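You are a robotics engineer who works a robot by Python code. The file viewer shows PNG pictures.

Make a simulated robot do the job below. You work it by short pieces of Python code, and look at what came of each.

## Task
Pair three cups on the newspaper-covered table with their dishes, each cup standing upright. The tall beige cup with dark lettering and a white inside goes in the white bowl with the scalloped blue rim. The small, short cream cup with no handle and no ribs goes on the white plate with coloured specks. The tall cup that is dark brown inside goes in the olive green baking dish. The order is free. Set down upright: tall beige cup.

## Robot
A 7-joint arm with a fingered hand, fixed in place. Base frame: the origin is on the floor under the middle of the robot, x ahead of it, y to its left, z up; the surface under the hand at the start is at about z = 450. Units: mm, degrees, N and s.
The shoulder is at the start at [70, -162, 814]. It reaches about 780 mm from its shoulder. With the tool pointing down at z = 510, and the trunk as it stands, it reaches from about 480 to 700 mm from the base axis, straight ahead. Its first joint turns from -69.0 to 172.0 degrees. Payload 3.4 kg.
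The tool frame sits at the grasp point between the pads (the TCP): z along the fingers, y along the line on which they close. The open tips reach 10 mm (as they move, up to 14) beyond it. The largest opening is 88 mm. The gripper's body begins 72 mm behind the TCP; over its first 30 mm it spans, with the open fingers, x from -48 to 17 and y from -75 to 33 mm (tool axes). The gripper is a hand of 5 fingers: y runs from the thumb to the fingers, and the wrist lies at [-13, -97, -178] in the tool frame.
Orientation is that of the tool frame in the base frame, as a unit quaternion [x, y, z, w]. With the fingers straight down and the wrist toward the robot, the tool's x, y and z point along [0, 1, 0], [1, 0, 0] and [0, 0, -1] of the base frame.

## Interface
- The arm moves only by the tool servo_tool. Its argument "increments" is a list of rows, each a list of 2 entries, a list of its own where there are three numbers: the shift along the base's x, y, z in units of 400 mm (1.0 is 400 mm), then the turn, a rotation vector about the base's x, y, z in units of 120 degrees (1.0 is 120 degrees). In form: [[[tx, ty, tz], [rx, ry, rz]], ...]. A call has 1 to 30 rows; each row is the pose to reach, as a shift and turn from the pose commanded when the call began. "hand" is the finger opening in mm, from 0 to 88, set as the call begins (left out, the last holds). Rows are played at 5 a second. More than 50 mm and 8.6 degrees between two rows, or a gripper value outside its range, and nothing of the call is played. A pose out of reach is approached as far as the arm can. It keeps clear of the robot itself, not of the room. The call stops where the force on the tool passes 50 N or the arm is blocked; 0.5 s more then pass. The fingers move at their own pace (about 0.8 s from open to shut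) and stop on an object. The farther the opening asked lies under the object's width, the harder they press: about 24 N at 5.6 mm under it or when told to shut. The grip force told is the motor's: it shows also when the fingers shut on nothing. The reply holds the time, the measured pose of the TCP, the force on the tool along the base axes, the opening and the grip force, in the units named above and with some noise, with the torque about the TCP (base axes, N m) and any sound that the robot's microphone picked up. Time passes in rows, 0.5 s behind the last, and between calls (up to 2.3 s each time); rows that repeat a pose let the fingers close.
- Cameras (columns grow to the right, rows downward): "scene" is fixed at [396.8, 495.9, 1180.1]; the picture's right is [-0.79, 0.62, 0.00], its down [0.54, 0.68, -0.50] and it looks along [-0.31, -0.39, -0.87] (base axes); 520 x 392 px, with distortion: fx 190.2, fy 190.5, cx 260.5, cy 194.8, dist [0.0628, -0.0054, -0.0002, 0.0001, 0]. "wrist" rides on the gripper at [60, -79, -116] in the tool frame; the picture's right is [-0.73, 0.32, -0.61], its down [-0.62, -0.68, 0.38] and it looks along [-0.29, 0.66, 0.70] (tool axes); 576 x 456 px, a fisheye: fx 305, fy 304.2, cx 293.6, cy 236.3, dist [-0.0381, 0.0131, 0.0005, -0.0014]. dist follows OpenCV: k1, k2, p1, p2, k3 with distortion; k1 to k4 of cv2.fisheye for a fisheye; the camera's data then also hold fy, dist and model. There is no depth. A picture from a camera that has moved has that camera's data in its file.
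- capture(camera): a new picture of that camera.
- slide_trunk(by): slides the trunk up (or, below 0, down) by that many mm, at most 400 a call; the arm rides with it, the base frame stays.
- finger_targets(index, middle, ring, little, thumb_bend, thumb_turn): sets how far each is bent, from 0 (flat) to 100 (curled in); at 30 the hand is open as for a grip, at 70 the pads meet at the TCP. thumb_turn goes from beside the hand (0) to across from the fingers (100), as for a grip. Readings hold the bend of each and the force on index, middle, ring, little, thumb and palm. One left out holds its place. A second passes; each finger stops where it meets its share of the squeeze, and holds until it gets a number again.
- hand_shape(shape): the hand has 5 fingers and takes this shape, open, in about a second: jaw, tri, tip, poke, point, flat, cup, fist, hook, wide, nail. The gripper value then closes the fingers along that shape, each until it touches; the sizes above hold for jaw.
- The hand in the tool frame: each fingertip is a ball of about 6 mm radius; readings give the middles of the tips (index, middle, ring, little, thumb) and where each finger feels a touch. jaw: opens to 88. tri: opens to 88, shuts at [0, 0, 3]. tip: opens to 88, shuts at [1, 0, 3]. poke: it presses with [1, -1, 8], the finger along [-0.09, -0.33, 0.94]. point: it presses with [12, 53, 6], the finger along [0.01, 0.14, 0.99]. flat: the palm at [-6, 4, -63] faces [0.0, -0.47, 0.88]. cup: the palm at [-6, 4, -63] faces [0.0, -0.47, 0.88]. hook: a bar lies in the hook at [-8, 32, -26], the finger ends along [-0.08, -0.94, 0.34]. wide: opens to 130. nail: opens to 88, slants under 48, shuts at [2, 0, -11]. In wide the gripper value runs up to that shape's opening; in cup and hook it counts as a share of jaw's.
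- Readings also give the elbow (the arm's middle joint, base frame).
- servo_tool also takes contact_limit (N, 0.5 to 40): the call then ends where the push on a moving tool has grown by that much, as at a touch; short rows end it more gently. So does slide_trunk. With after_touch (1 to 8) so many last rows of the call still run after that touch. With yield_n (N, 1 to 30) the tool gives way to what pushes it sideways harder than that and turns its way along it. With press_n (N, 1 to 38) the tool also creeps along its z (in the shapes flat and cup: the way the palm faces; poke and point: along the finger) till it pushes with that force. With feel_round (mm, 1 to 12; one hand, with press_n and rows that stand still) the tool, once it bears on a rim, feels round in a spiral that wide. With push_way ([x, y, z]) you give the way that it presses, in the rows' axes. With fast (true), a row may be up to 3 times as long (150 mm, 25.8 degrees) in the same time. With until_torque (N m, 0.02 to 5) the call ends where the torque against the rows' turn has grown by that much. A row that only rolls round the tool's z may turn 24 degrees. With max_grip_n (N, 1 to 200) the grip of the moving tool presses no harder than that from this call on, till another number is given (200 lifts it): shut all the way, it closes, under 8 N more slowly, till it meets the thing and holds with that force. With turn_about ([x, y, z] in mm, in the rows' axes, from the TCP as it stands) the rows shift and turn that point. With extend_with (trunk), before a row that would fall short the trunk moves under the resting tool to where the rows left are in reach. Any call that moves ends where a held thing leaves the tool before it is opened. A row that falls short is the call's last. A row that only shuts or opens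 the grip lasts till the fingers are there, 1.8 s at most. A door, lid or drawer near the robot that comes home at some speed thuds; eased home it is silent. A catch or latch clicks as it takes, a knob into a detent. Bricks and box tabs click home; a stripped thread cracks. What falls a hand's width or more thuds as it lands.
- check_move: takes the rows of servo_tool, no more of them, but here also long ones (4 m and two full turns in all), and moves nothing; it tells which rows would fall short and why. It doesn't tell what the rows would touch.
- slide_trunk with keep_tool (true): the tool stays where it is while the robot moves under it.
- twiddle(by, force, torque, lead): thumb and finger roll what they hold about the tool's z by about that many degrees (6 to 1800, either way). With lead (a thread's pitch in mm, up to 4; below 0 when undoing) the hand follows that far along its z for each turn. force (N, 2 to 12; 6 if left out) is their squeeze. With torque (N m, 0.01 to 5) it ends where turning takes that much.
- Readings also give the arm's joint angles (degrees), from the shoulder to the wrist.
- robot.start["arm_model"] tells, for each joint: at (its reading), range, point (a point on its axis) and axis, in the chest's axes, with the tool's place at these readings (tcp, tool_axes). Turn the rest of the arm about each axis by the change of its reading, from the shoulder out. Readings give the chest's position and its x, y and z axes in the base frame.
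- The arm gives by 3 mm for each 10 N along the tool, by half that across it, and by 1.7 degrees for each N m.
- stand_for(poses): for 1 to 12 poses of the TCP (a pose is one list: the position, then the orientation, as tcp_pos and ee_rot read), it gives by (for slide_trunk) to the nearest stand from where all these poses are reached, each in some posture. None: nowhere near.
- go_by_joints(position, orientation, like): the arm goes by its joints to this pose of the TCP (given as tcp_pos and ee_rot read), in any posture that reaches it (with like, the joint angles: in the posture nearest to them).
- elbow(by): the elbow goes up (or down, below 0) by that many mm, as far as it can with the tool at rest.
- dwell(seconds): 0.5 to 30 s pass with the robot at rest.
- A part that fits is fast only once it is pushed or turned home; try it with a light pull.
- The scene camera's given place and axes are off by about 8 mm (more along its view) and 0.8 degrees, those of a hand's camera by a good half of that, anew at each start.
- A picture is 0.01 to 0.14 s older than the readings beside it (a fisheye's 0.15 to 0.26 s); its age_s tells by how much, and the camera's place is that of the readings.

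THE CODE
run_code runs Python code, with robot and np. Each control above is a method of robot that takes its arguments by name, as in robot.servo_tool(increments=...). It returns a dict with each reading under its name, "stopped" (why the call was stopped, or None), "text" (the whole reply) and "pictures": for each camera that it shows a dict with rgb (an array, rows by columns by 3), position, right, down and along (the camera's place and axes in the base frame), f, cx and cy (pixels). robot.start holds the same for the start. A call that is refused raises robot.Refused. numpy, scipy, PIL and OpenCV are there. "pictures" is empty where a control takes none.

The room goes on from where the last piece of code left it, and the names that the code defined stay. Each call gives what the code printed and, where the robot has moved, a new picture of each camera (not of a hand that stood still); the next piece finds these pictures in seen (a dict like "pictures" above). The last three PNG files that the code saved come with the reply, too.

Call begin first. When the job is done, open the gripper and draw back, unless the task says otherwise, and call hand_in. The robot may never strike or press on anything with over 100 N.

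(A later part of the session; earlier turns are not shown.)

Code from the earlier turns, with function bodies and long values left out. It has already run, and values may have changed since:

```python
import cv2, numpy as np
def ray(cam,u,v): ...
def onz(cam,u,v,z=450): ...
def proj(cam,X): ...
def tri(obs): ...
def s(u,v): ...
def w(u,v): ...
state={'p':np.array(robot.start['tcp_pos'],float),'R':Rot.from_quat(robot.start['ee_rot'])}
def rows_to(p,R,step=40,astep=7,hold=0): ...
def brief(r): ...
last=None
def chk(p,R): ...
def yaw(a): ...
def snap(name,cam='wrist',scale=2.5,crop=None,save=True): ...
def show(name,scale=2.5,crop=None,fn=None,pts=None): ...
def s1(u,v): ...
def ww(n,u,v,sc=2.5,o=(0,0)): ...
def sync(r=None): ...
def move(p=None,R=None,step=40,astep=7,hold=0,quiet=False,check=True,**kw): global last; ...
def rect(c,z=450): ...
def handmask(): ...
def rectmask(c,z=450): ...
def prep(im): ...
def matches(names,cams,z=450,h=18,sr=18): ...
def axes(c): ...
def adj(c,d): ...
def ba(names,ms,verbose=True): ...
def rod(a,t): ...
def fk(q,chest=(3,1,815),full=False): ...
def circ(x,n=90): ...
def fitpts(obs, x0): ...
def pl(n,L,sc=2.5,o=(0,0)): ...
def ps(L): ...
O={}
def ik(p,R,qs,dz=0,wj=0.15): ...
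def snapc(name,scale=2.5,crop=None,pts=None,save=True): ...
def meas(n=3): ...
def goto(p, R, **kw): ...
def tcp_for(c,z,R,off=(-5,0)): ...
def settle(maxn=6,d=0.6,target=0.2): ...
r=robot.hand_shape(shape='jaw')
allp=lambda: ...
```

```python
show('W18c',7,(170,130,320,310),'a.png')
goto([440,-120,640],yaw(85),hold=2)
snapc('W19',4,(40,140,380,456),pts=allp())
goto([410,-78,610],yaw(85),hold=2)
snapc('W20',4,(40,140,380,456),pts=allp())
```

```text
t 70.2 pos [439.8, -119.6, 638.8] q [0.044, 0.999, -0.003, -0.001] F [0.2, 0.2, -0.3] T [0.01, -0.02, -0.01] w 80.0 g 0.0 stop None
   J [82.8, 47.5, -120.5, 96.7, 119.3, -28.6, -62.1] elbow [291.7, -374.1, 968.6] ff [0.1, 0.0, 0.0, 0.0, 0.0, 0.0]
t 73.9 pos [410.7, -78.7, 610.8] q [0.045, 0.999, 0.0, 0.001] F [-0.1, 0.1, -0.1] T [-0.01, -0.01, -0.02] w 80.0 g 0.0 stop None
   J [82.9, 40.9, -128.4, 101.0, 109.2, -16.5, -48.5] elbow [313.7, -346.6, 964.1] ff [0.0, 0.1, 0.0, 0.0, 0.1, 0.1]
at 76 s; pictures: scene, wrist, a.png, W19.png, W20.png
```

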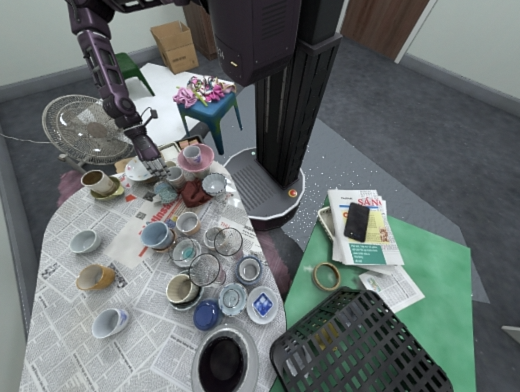

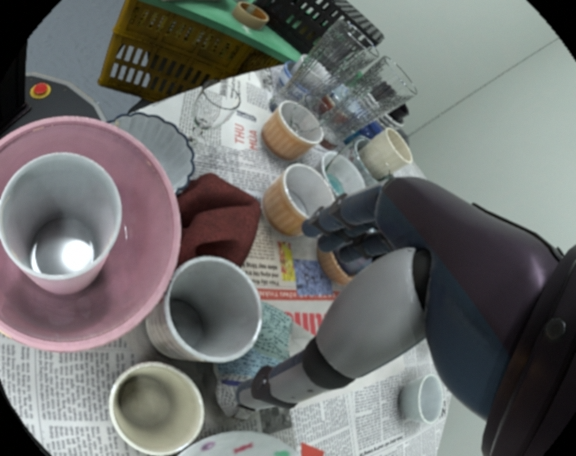

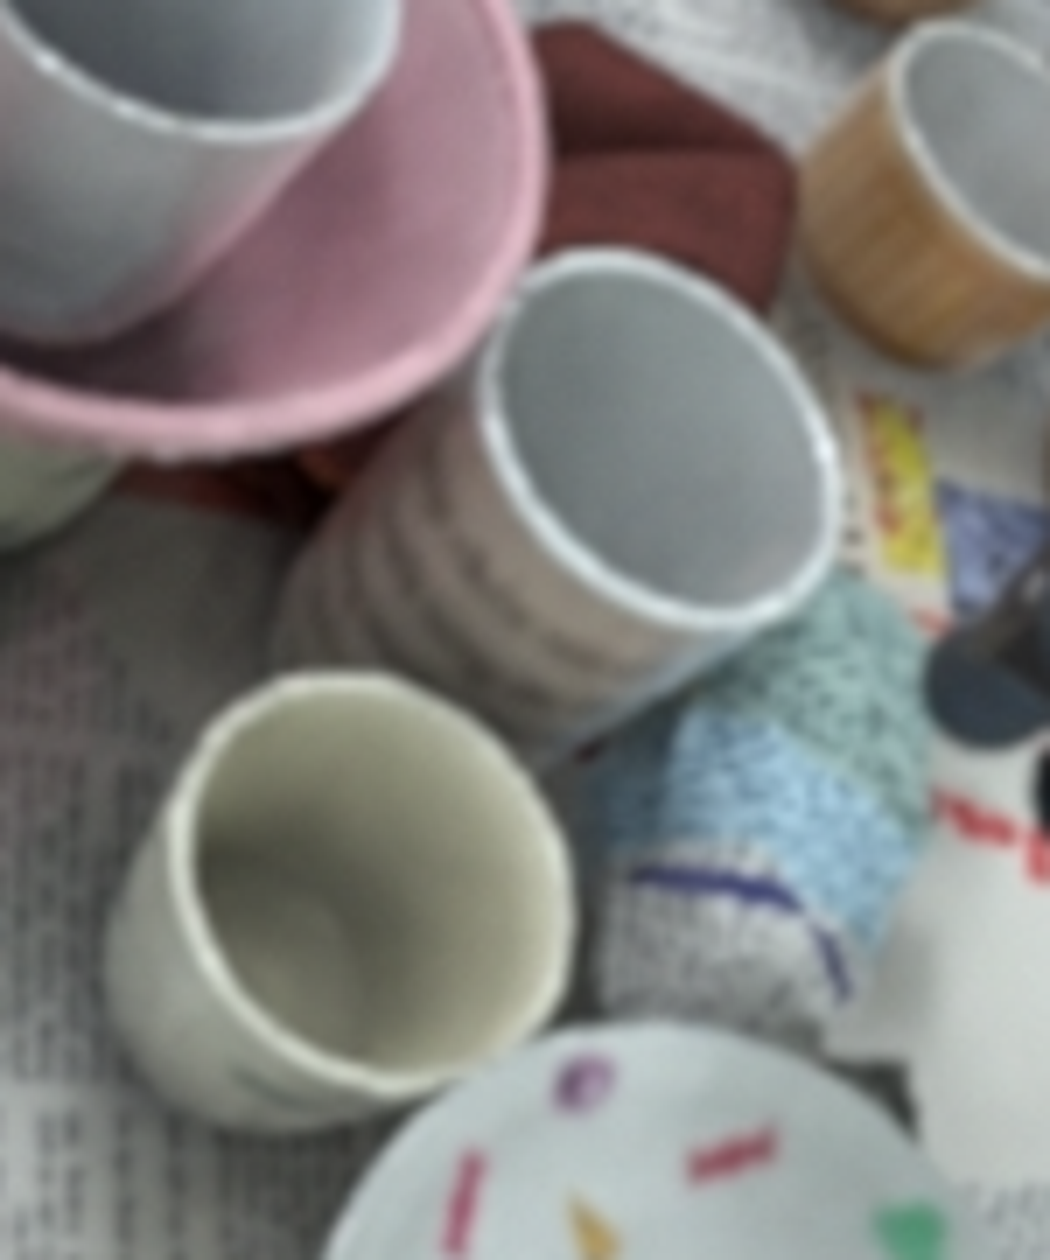

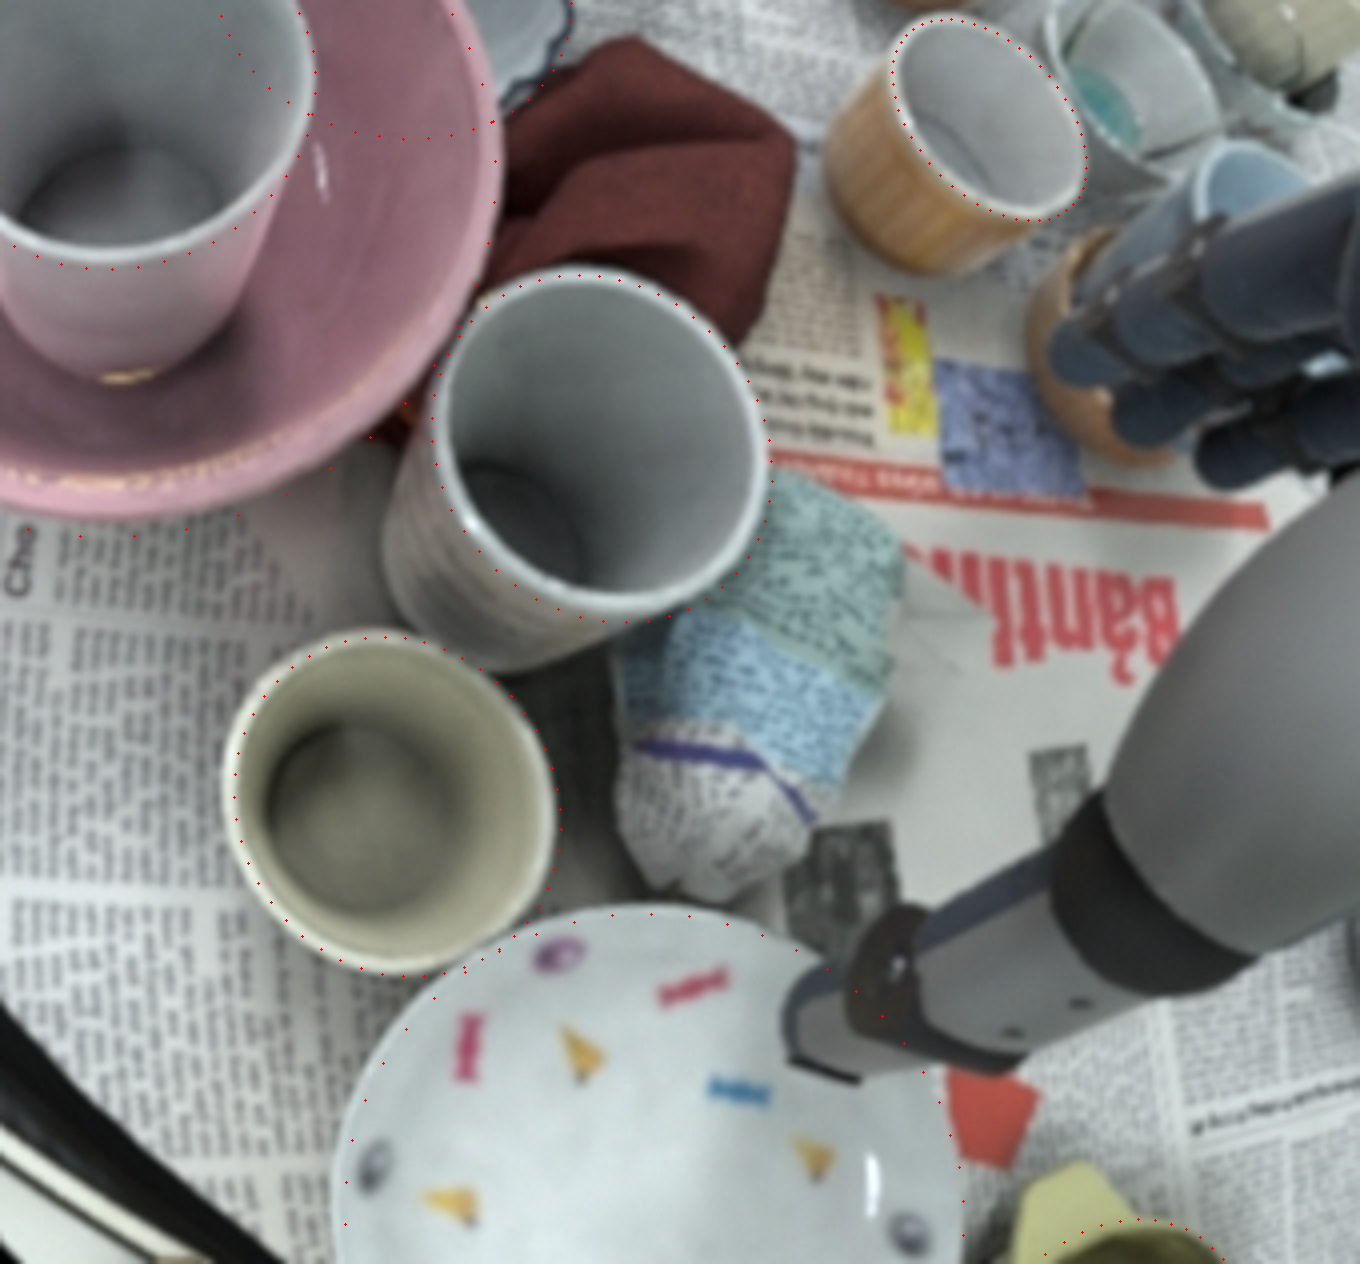

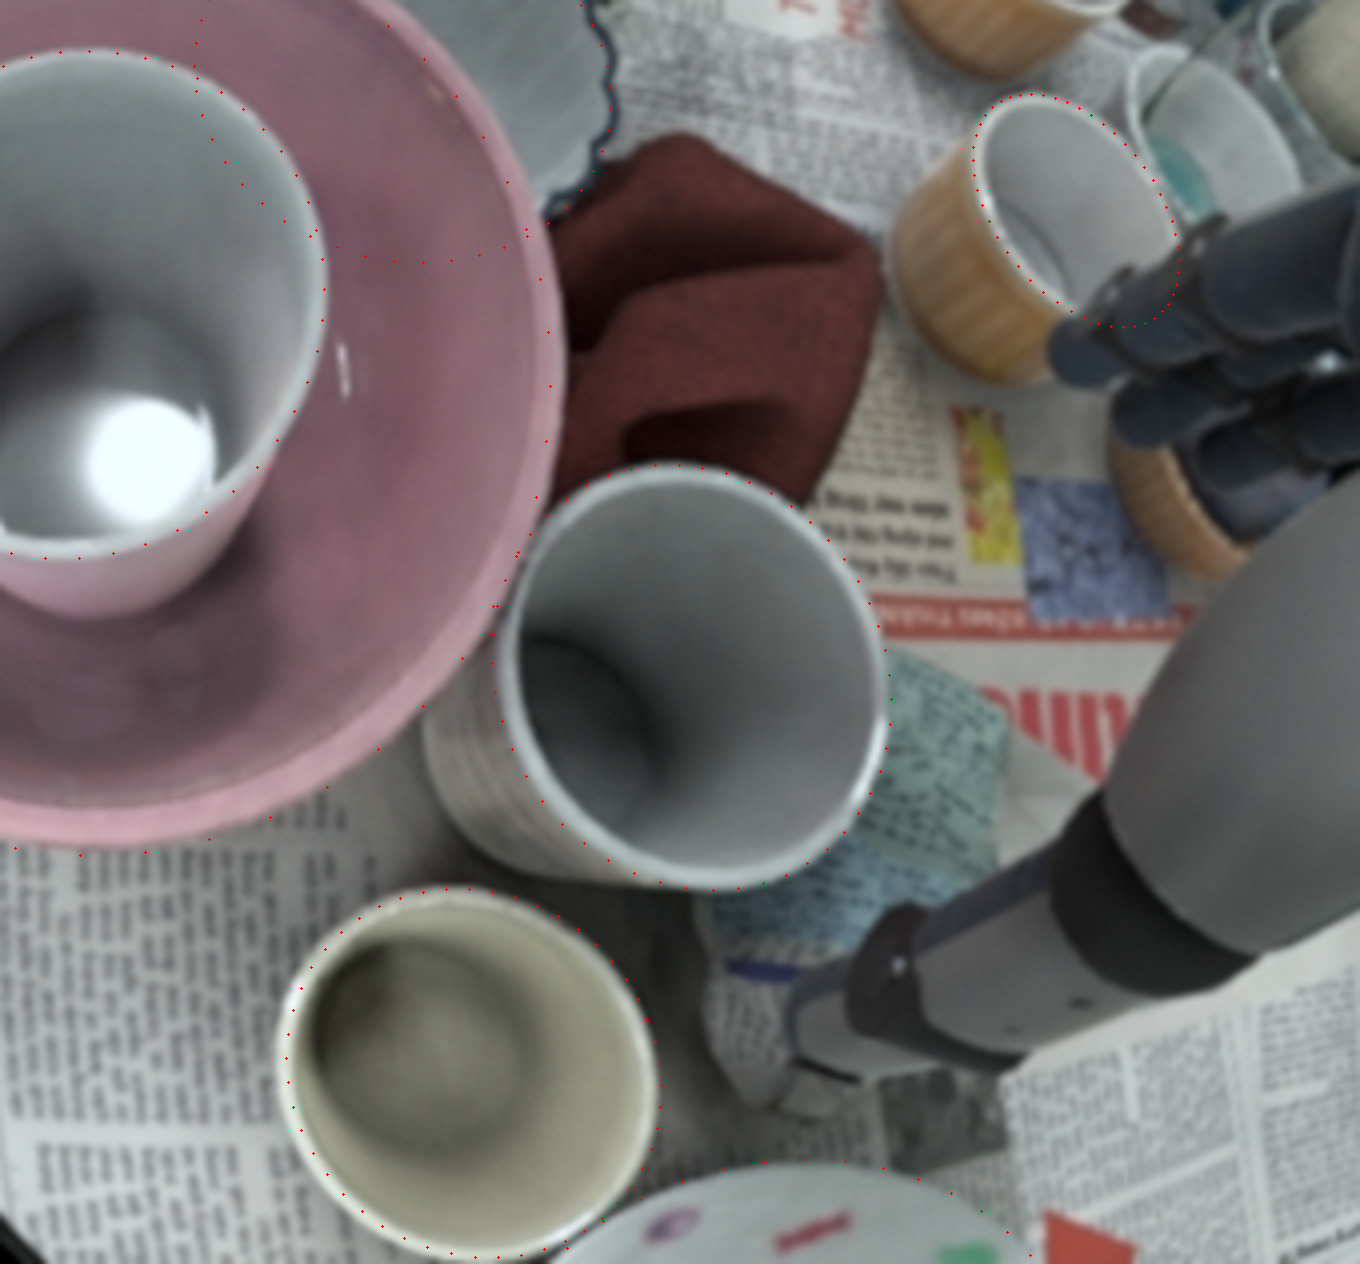

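```python
o4=(40,140)
ob=pl('W1',[(295,822),(443,830),(365,751),(370,904)])+pl('W4',[(520,620),(660,645),(583,561),(598,711)])+pl('W6',[(449,680),(596,690),(520,611),(527,760)])+pl('W19',[(433,410),(770,450),(580,265),(620,618)],4,o4)+pl('W20',[(498,660),(888,690),(675,461),(715,892)],4,o4)+pl('W18',[(605,245),(840,490),(715,630),(480,380)],7,(170,130))
O['beige']=fitpts(ob,[395,-78,547,35])
oc=pl('W1',[(553,825),(493,759),(500,885)])+pl('W2',[(306,1035),(472,1052),(385,965),(395,1126)])+pl('W4',[(720,622),(655,554),(680,668)])+pl('W19',[(222,785),(557,815),(375,627),(400,976)],4,o4)+pl('W20',[(275,1060),(658,1090),(450,886)],4,o4)+pl('W18',[(340,673),(575,915),(170,830),(390,1100)],7,(170,130))
O['cream']=fitpts(oc,[396,-154,513,33])
op=pl('W6',[(380,925),(535,758),(555,1107),(700,890)])+pl('W1',[(281,1050),(435,902),(600,1060)])+pl('W4',[(588,820),(705,679)])+pl('W19',[(505,150),(110,519),(420,385)],4,o4)+pl('W20',[(566,380),(90,847),(425,705)],4,o4)+pl('W18',[(295,320),(420,211),(621,380),(490,489)])
O['pink']=fitpts(op,[285,-90,556,75,0,0])
opl=pl('W1',[(454,650),(667,690),(545,559),(578,781)])+pl('W2',[(357,830),(660,870),(495,689),(520,1008)])+pl('W4',[(574,425),(770,505),(637,366),(710,560)])+pl('W19',[(645,903),(332,1200),(964,1220)],4,o4)+pl('W20',[(810,1163)],4,o4)+pl('W18',[(530,830),(655,690)])+pl('W17',[(120,917),(378,1138)])
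O['plate']=fitpts(opl,[480,-210,517,68,0,0])
for k in ['beige','cream','pink','plate']:print(k,np.round(O[k][0],2).tolist(),round(O[k][1],2))
print('purple end',tri([ww('W19c',640,748,4,o4),ww('W20c',728,968,4,o4),ww('W18c',632,878,7,(170,130)),ww('W2c',268,915)]))
print('purple kink',tri([ww('W19c',760,765,4,o4),ww('W18c',795,900,7,(170,130)),ww('W2c',257,862)]))
for n,L in [('W2',[(110,930),(160,935),(215,940),(280,925),(325,870),(85,850)]),('W1',[(250,775),(280,780),(235,710),(425,710)])]:
    for z in (470,485): print(n,z,[onz(*o,z)[:2] for o in pl(n,L)])
# plate specks
for a,b,c_ in [((431,822),(502,657),(740,1090)),((447,908),(520,718),(580,1055)),((541,940),(589,737),(455,1205)),((452,773),(512,622),(815,1160))]:
    print(tri([ww('W2c',*a),ww('W1c',*b),ww('W19c',*c_,4,o4)]))
print(last['fingertips'],last['bend'])
```

```text
beige [394.56, -77.3, 549.01, 35.13] 0.62
cream [395.37, -153.85, 513.14, 33.81] 0.59
pink [286.01, -88.33, 559.52, 73.83, -0.02, 0.01] 0.71
plate [479.67, -210.39, 518.42, 69.19, -0.03, 0.0] 0.78
purple end (array([ 443.2, -109.6,  486.7]), [np.float64(0.7725620751922857), np.float64(1.9873728232038488), np.float64(1.6753944083983916), np.float64(1.8994096847587658)])
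purple kink (array([ 465.6, -103.8,  503.6]), [np.float64(0.6847000433354674), np.float64(0.7814581333136255), np.float64(0.493211701386396)])
W2 470 [array([428.2, -37.6]), array([429.8, -60.7]), array([431.1, -85.8]), array([ 441.1, -115.3]), array([ 467.6, -135.8]), array([459.7, -24.6])]
W2 485 [array([429., -40.]), array([430.5, -62.1]), array([431.8, -86.1]), array([ 441.3, -114.3]), array([ 466.7, -134. ]), array([459.1, -27.6])]
W1 470 [array([433.4, -27.4]), array([430.3, -44.5]), array([469.3, -21.1]), array([ 468.3, -136.2])]
W1 485 [array([430.9, -26.7]), array([428. , -43.3]), array([465.5, -20.6]), array([ 464.6, -131.7])]
(array([ 489.8, -176.9,  502.3]), [np.float64(0.47846907372818237), np.float64(0.8111255688814406), np.float64(1.2812547165512669)])
(array([ 453.5, -183.5,  501.1]), [np.float64(0.769620661308252), np.float64(0.6367216635863701), np.float64(1.3130256108305292)])
(array([ 440.2, -225.9,  501.3]), [np.float64(0.8120099851474558), np.float64(0.38338801427339886), np.float64(1.1627046075781975)])
(array([ 512.1, -186.4,  502.3]), [np.float64(0.27746047701155535), np.float64(0.373097707761683), np.float64(0.5282239161848152)])
[[5.2, 48.7, 2.1], [-9.4, 49.8, 3.8], [-22.9, 51.4, -0.4], [-35.8, 47.9, -16.3], [0.0, -49.6, 0.4]] [31.0, 30.0, 30.0, 31.0, 36.0, 97.0]
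at 76 s; pictures: none, as the robot has not moved
```

```python
Rg=yaw(85)
r=robot.finger_targets(index=25,middle=25,ring=25,little=25,thumb_bend=23);print(r['fingertips'],r['bend'])
pb=tcp_for(O['beige'][0],572,Rg,(-4,1));print(pb)
goto([pb[0],pb[1],600],Rg,step=10,hold=1,max_grip_n=10)
goto(pb,Rg,step=8,hold=1,contact_limit=3)
print(state['p'],state['R'].as_quat().tolist())
snapc('W21',4,(40,140,380,456),pts=allp())
snap('S3','scene',8,(110,110,240,220))
print(last['fingertips'])
```

```text
[[6.6, 54.4, -0.3], [-9.0, 56.1, 3.4], [-22.6, 57.0, -1.7], [-37.4, 49.9, -16.8], [0.3, -55.4, -0.3]] [27.0, 25.0, 25.0, 26.0, 23.0, 97.0]
[390.5 -78.  572. ]
t 79.7 pos [390.5, -79.9, 599.6] q [0.045, 0.999, 0.0, 0.001] F [-0.2, -0.1, -0.6] T [-0.02, -0.01, -0.03] w 94.0 g 0.0 stop None
   J [80.9, 41.7, -129.1, 103.6, 98.3, -14.3, -39.3] elbow [312.8, -351.5, 957.4] ff [0.1, 0.0, 0.1, 0.1, 0.1, 0.1]
t 82.5 pos [390.3, -77.0, 572.1] q [0.045, 0.999, 0.0, 0.001] F [-0.1, -0.5, 0.3] T [-0.03, -0.02, 0.01] w 94.0 g 0.1 stop None
   J [74.4, 41.3, -124.5, 99.5, 97.6, -15.4, -42.2] elbow [305.3, -350.2, 928.7] ff [0.1, 0.0, 0.0, 0.0, 0.1, 0.0]
[390.2 -76.9 572.2] [0.04499939251230158, 0.9989865137730957, 0.0, 0.0009999865002733694]
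[[6.6, 54.4, -0.3], [-9.0, 56.1, 3.4], [-22.6, 57.0, -1.7], [-37.6, 49.8, -17.8], [-0.3, -54.8, -0.3]]
at 84 s; pictures: scene, wrist, W21.png, S3.png
```

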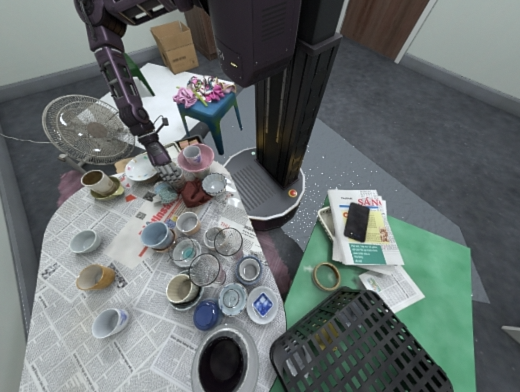

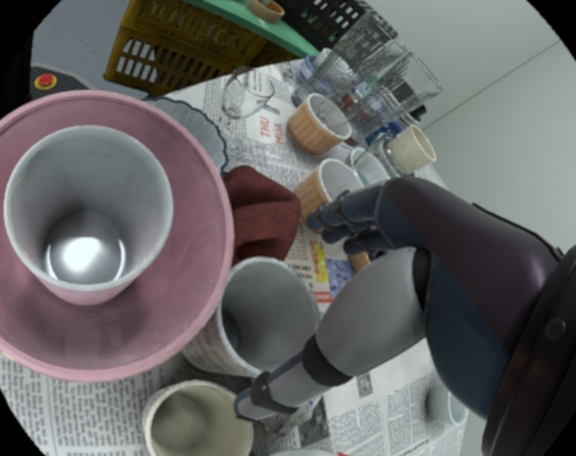

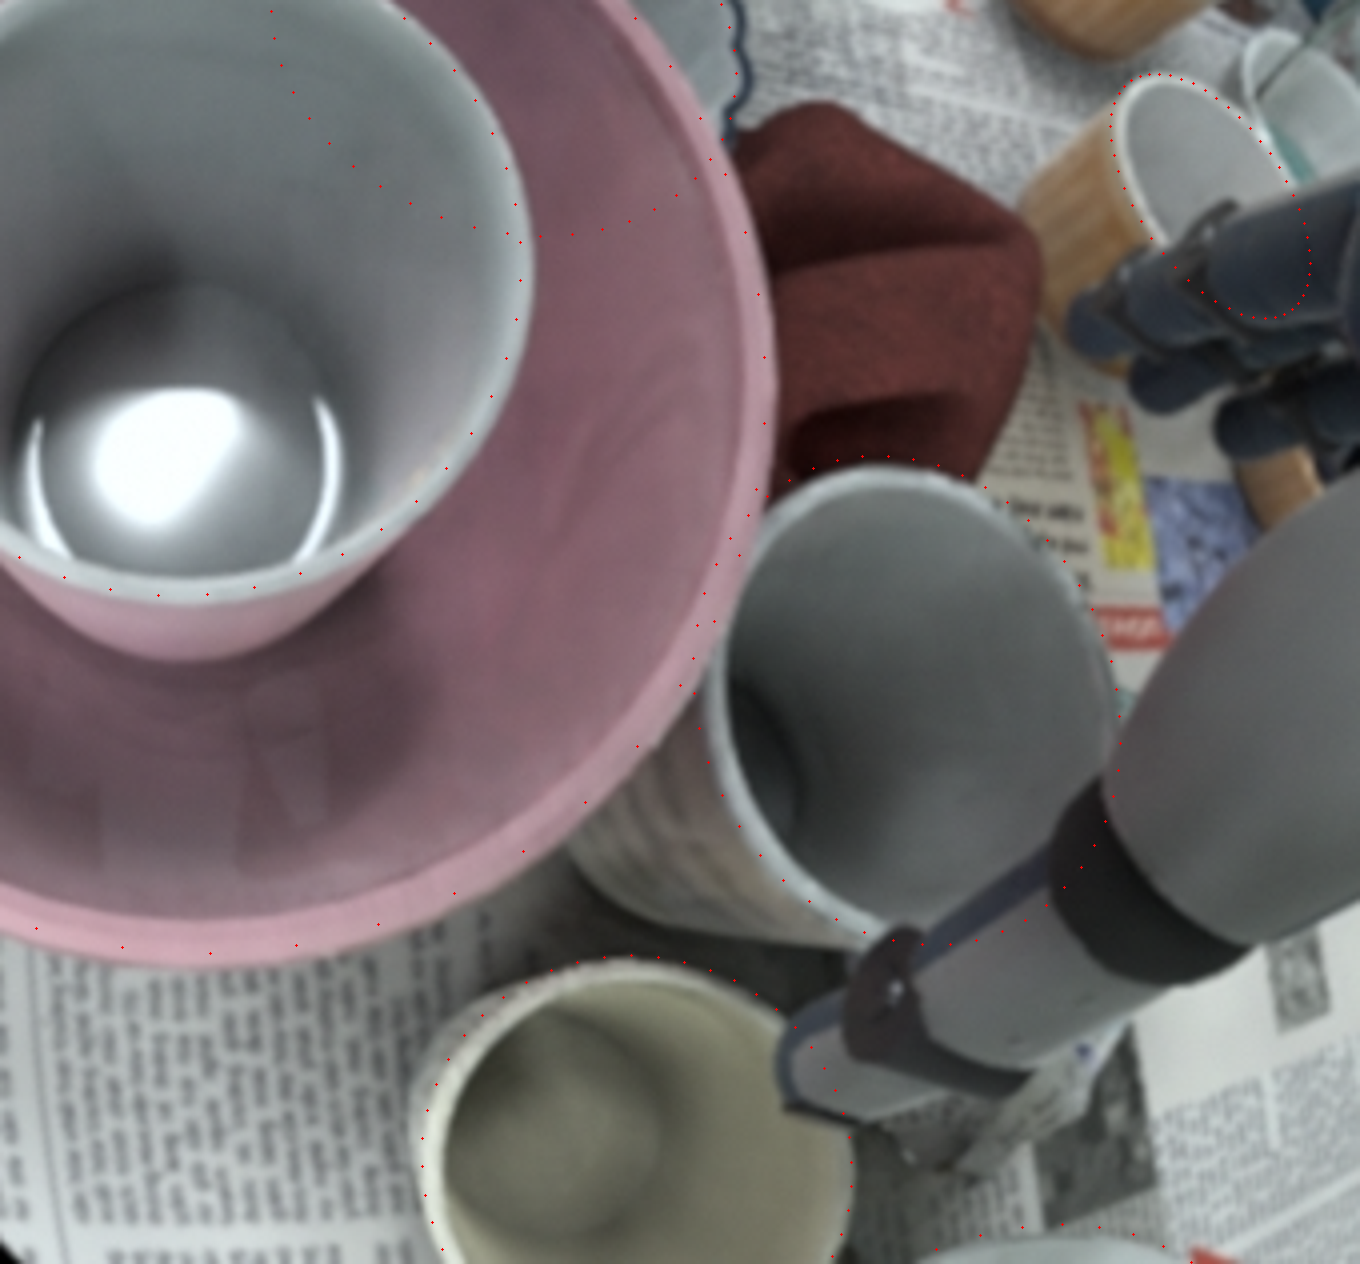

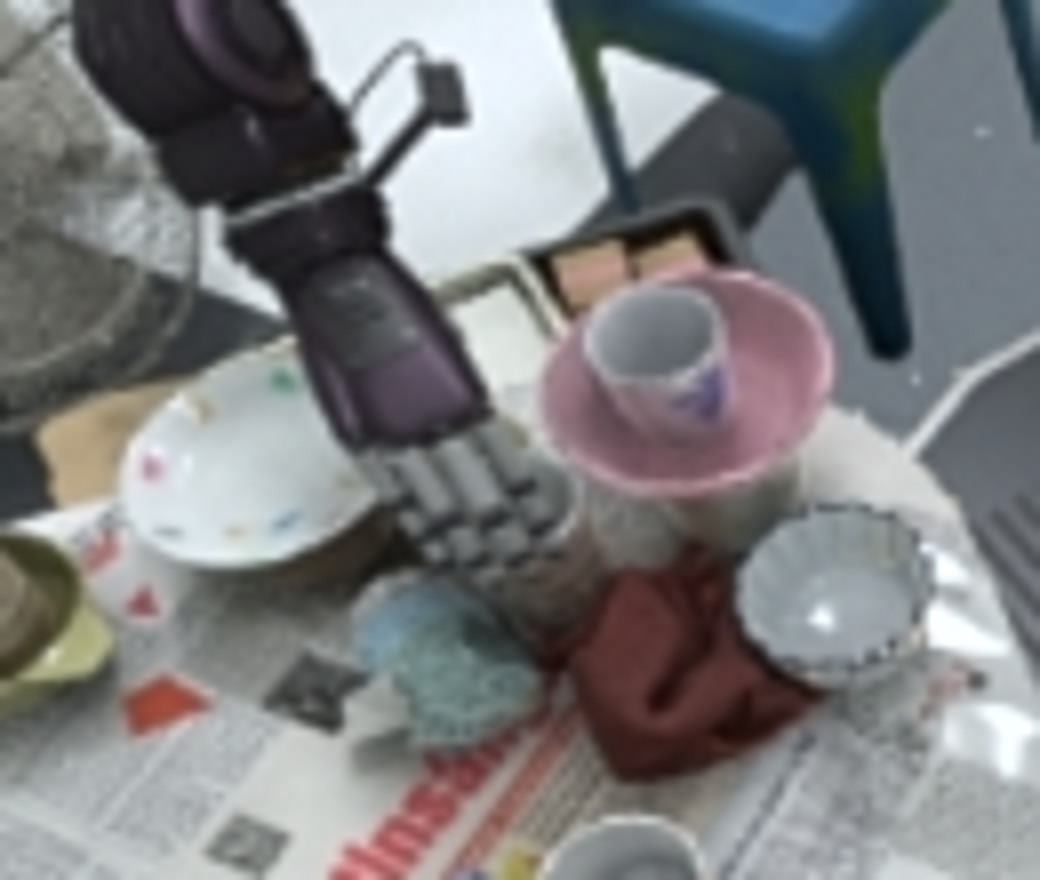

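```python
pg=np.array([390.8,-78.3,532.])
r=move(pg,Rg,step=5,hold=1,contact_limit=2.5)
if not r['stopped']:
    F0=meas(2);print(F0[0],F0[2],F0[3]['finger forces'])
    r=robot.finger_targets(index=55,middle=55,ring=55,thumb_bend=55);print(r['text'])
    r=robot.dwell(seconds=1);print(r['text'])
snapc('W22',4,(40,140,380,456),pts=allp())
```

```text
t 86.2 pos [391.3, -78.2, 531.5] q [0.041, 0.999, 0.0, -0.001] F [-0.1, 0.5, -1.3] T [0.01, 0.02, 0.01] w 94.0 g 0.1 stop None
   J [65.2, 39.6, -118.2, 91.2, 103.5, -17.1, -53.8] elbow [293.3, -340.9, 891.5] ff [0.0, 0.0, 0.1, 0.1, 0.0, 0.1]
[391.4 -78.4 531.5] [-0.1  0.   0.3] [0.0, 0.0, 0.0, 0.0, 0.0, 0.0]
time: 88.5
tcp_pos: [391.3, -78.1, 531.5]
ee_rot: [0.041, 0.999, 0.0, -0.001]
wrist_force: [0.6, 0.3, -0.2]
mean force: [-0.2, 0.07, 0.09]
ft_torque: [0.06, 0.01, -0.03]
gripper_width: 60.8
grip_force: 4.9
shape: fingers
bend: [39.0, 41.0, 45.0, 26.0, 39.0, 97.0]
finger forces: [3.3, 2.0, 0.3, 0.0, 5.0, 0.0]
fingertips: [[5.0, 38.1, 4.5], [-10.0, 37.5, 5.0], [-23.9, 33.6, 2.6], [-37.6, 49.8, -17.8], [2.1, -36.7, 3.2]]
touch: [[5.1, 31.6, -16.3], [-8.7, 32.4, 5.5], [-20.7, 29.0, 2.5], -, [2.2, -32.8, -15.9]]
joint angles: [65.2, 39.6, -118.1, 91.2, 103.5, -17.1, -53.9]
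elbow: [293.3, -340.9, 891.5]
trunk travel left (down, up): [-498.0, 442.0]
chest position: [4.6, 1.0, 1011.2]
chest axes: [[1.0, 0.0001, -0.0044], [-0.0001, 1.0, -0.0013], [0.0044, 0.0013, 1.0]]
time: 89.5
tcp_pos: [391.3, -78.1, 531.6]
ee_rot: [0.041, 0.999, 0.001, 0.0]
wrist_force: [0.3, 0.9, -0.1]
mean force: [0.27, 0.35, 0.02]
ft_torque: [0.08, 0.0, 0.01]
gripper_width: 61.7
grip_force: 6.4
shape: fingers
bend: [39.0, 43.0, 48.0, 26.0, 41.0, 97.0]
finger forces: [2.5, 2.0, 2.5, 0.0, 6.4, 0.1]
fingertips: [[6.2, 37.9, 5.0], [-8.9, 35.5, 4.6], [-23.6, 28.7, 3.0], [-37.6, 49.8, -17.8], [3.8, -39.0, 3.8]]
touch: [[4.5, 31.0, -14.9], [-8.5, 29.9, 4.8], [-22.4, 26.3, 4.0], -, [1.6, -34.9, -16.6]]
joint angles: [65.1, 39.7, -118.0, 91.2, 103.6, -17.0, -54.0]
elbow: [294.7, -340.6, 891.4]
trunk travel left (down, up): [-498.0, 442.0]
chest position: [4.6, 1.0, 1011.3]
chest axes: [[1.0, 0.0001, -0.0044], [-0.0001, 1.0, -0.0013], [0.0044, 0.0013, 1.0]]
at 90 s; pictures: scene, wrist, W22.png
```

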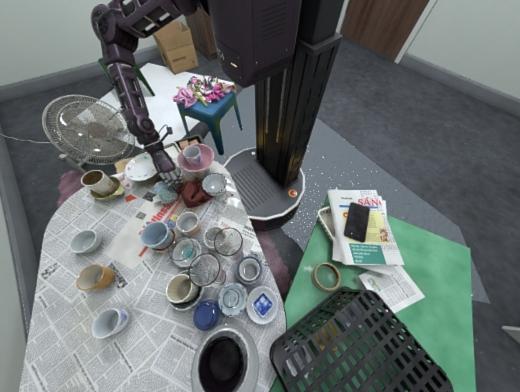

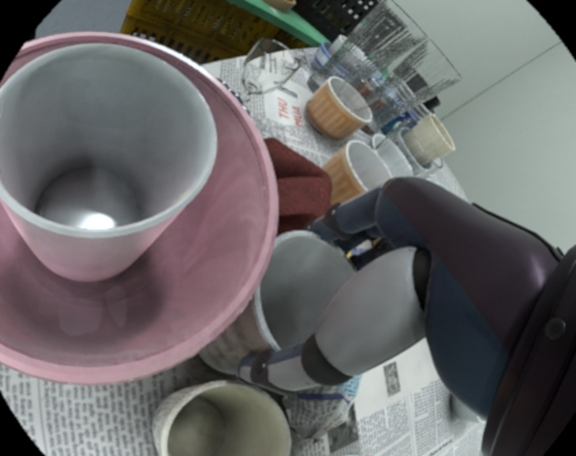

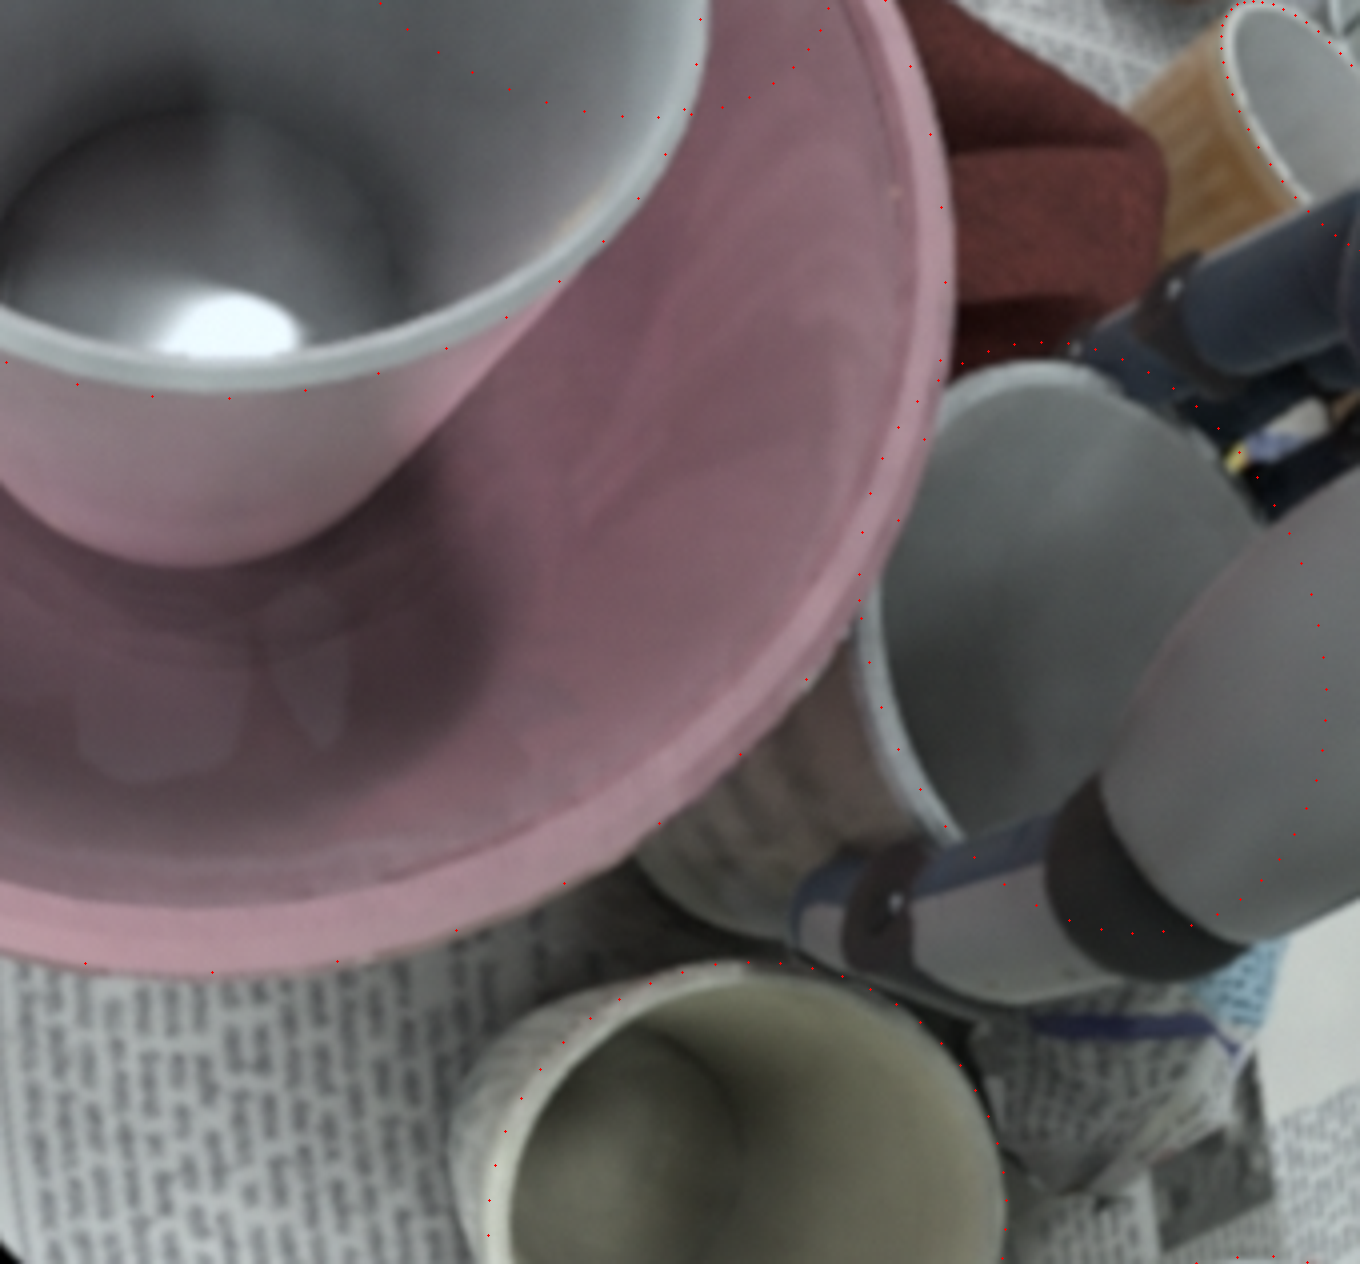

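```python
def fs(r): print(r['tcp_pos'],'F',r.get('mean force'),'w',r['gripper_width'],'bend',r['bend'],'ff',r['finger forces'],'\n  tips',r['fingertips'],'\n  touch',r.get('touch'))
for i in range(2):
    r=robot.dwell(seconds=1);fs(r)
```

```text
[391.3, -78.1, 531.6] F [0.35, 0.62, -0.25] w 61.7 bend [39.0, 43.0, 48.0, 26.0, 41.0, 97.0] ff [2.6, 1.8, 2.5, 0.1, 6.3, 0.1] 
  tips [[6.2, 37.9, 5.0], [-8.9, 35.5, 4.6], [-23.6, 28.7, 3.0], [-37.6, 49.8, -17.8], [3.8, -39.0, 3.8]] 
  touch [[5.1, 31.1, -15.0], [-9.1, 30.2, 4.6], [-21.7, 26.4, 2.7], None, [2.5, -34.7, -16.0]]
[391.3, -78.1, 531.6] F [0.36, 0.67, 0.01] w 61.7 bend [39.0, 43.0, 48.0, 26.0, 41.0, 97.0] ff [2.7, 1.7, 2.5, 0.0, 6.4, 0.1] 
  tips [[6.2, 37.9, 5.0], [-8.9, 35.5, 4.6], [-23.6, 28.7, 3.0], [-37.6, 49.8, -17.8], [3.8, -39.0, 3.8]] 
  touch [[4.6, 31.5, -14.8], [-9.1, 30.7, 5.1], [-21.6, 25.5, 3.2], None, [1.6, -34.9, -16.3]]
at 92 s; pictures: scene, wrist
```

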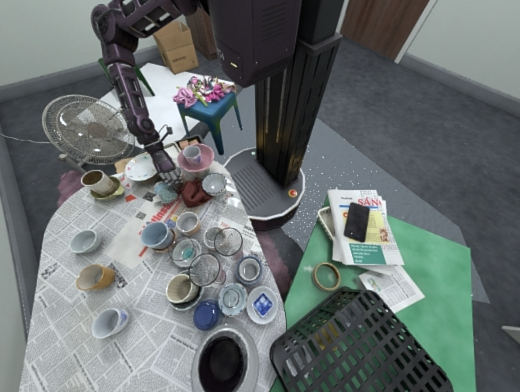

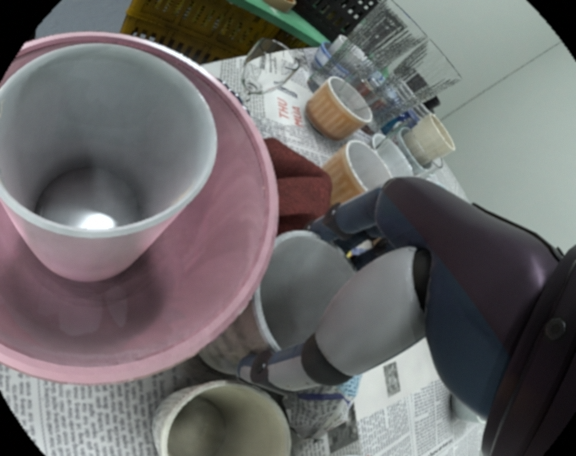

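```python
r=robot.finger_targets(thumb_bend=68);fs(r)
r=robot.dwell(seconds=1);fs(r)
snapc('W23',4,(40,140,380,456),pts=allp())
```

```text
[391.3, -78.1, 531.7] F [0.05, 0.27, 0.62] w 62.6 bend [37.0, 43.0, 48.0, 26.0, 41.0, 97.0] ff [5.1, 1.7, 2.2, 0.1, 8.1, 0.0] 
  tips [[5.9, 39.2, 5.0], [-8.7, 34.5, 5.1], [-23.6, 28.7, 3.0], [-37.6, 49.8, -17.8], [3.8, -39.0, 3.8]] 
  touch [[5.8, 29.4, -15.6], [-9.8, 30.0, 4.5], [-22.2, 25.7, 3.1], None, [3.0, -33.9, 1.5]]
[391.2, -78.1, 531.7] F [-0.22, 0.68, 0.22] w 62.8 bend [37.0, 43.0, 48.0, 26.0, 42.0, 97.0] ff [5.2, 1.6, 2.3, 0.1, 7.9, 0.0] 
  tips [[5.9, 39.2, 5.0], [-8.7, 34.5, 5.1], [-23.6, 28.7, 3.0], [-37.6, 49.8, -17.8], [3.8, -39.0, 3.8]] 
  touch [[6.3, 29.2, -14.8], [-7.9, 29.9, 5.6], [-21.6, 26.2, 2.7], None, [2.2, -35.6, 2.2]]
at 94 s; pictures: scene, wrist, W23.png
```

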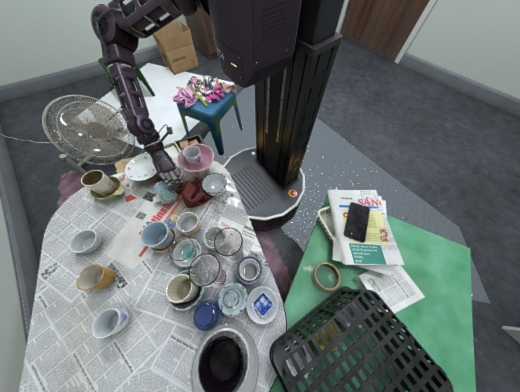

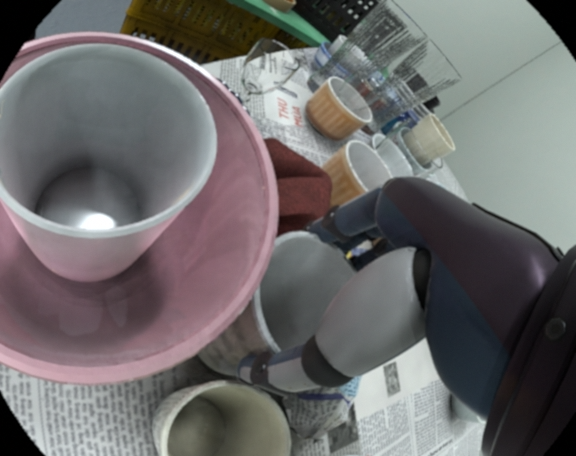

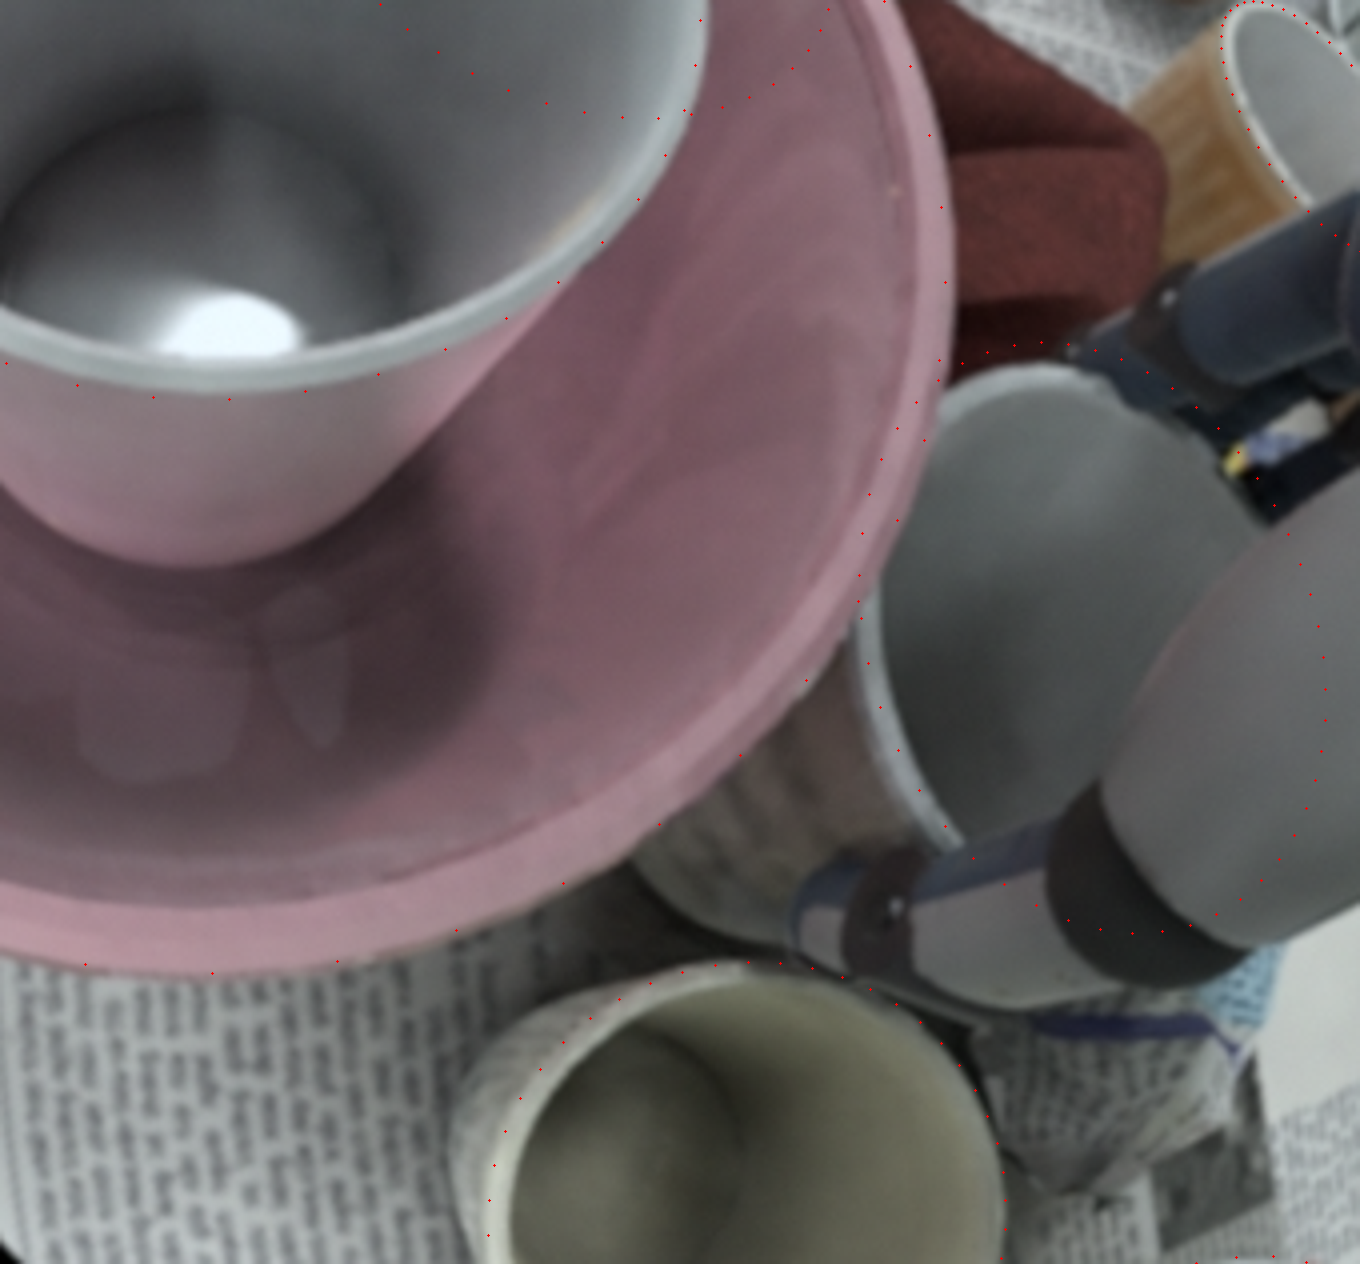

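```python
p0=state['p'].copy()
r=move(p0+[2.5,1.5,3.5],Rg,step=1.2,hold=2,check=False)
r=robot.dwell(seconds=1);fs(r)
r=move(p0+[4.5,3.5,7],Rg,step=1.2,hold=2,check=False)
r=robot.dwell(seconds=1);fs(r)
snapc('W24',4,(40,140,380,456),pts=allp())
```

```text
t 95.6 pos [393.4, -76.4, 534.0] q [0.041, 0.999, 0.0, -0.001] F [0.5, 0.2, -0.5] T [0.03, 0.03, -0.01] w 62.8 g 8.6 stop None
   J [65.6, 39.5, -118.1, 91.3, 103.3, -17.4, -53.3] elbow [294.4, -336.6, 895.0] ff [4.8, 1.5, 2.1, 0.0, 8.1, 0.0]
[393.4, -76.4, 534.0] F [0.05, -0.11, -1.91] w 62.8 bend [37.0, 43.0, 48.0, 26.0, 42.0, 97.0] ff [4.8, 1.5, 2.0, 0.1, 8.1, 0.1] 
  tips [[5.9, 39.2, 5.0], [-8.7, 34.5, 5.1], [-23.6, 28.7, 3.0], [-37.6, 49.8, -17.8], [4.0, -39.1, 2.2]] 
  touch [[5.7, 30.1, -14.8], [-8.1, 29.9, 5.3], [-21.4, 24.8, 3.1], None, [2.7, -34.6, 2.4]]
t 97.9 pos [395.6, -74.6, 539.3] q [0.041, 0.999, 0.0, -0.001] F [-0.5, -0.1, -0.9] T [0.04, 0.0, 0.02] w 62.8 g 8.2 stop None
   J [66.3, 39.4, -118.2, 91.7, 103.1, -17.7, -52.4] elbow [299.7, -338.8, 897.3] ff [4.7, 1.5, 2.1, 0.0, 8.1, 0.0]
[395.5, -74.6, 539.2] F [0.24, -0.12, -1.83] w 62.8 bend [37.0, 43.0, 48.0, 26.0, 42.0, 97.0] ff [4.8, 1.5, 2.1, 0.1, 8.1, 0.1] 
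  tips [[5.9, 39.2, 5.0], [-8.7, 34.5, 5.1], [-23.6, 28.7, 3.0], [-37.6, 49.8, -17.8], [4.0, -39.1, 2.2]] 
  touch [[5.6, 30.6, -15.8], [-9.1, 29.8, 6.0], [-22.1, 25.3, 3.0], None, [2.5, -36.1, 1.9]]
at 99 s; pictures: scene, wrist, W24.png
```

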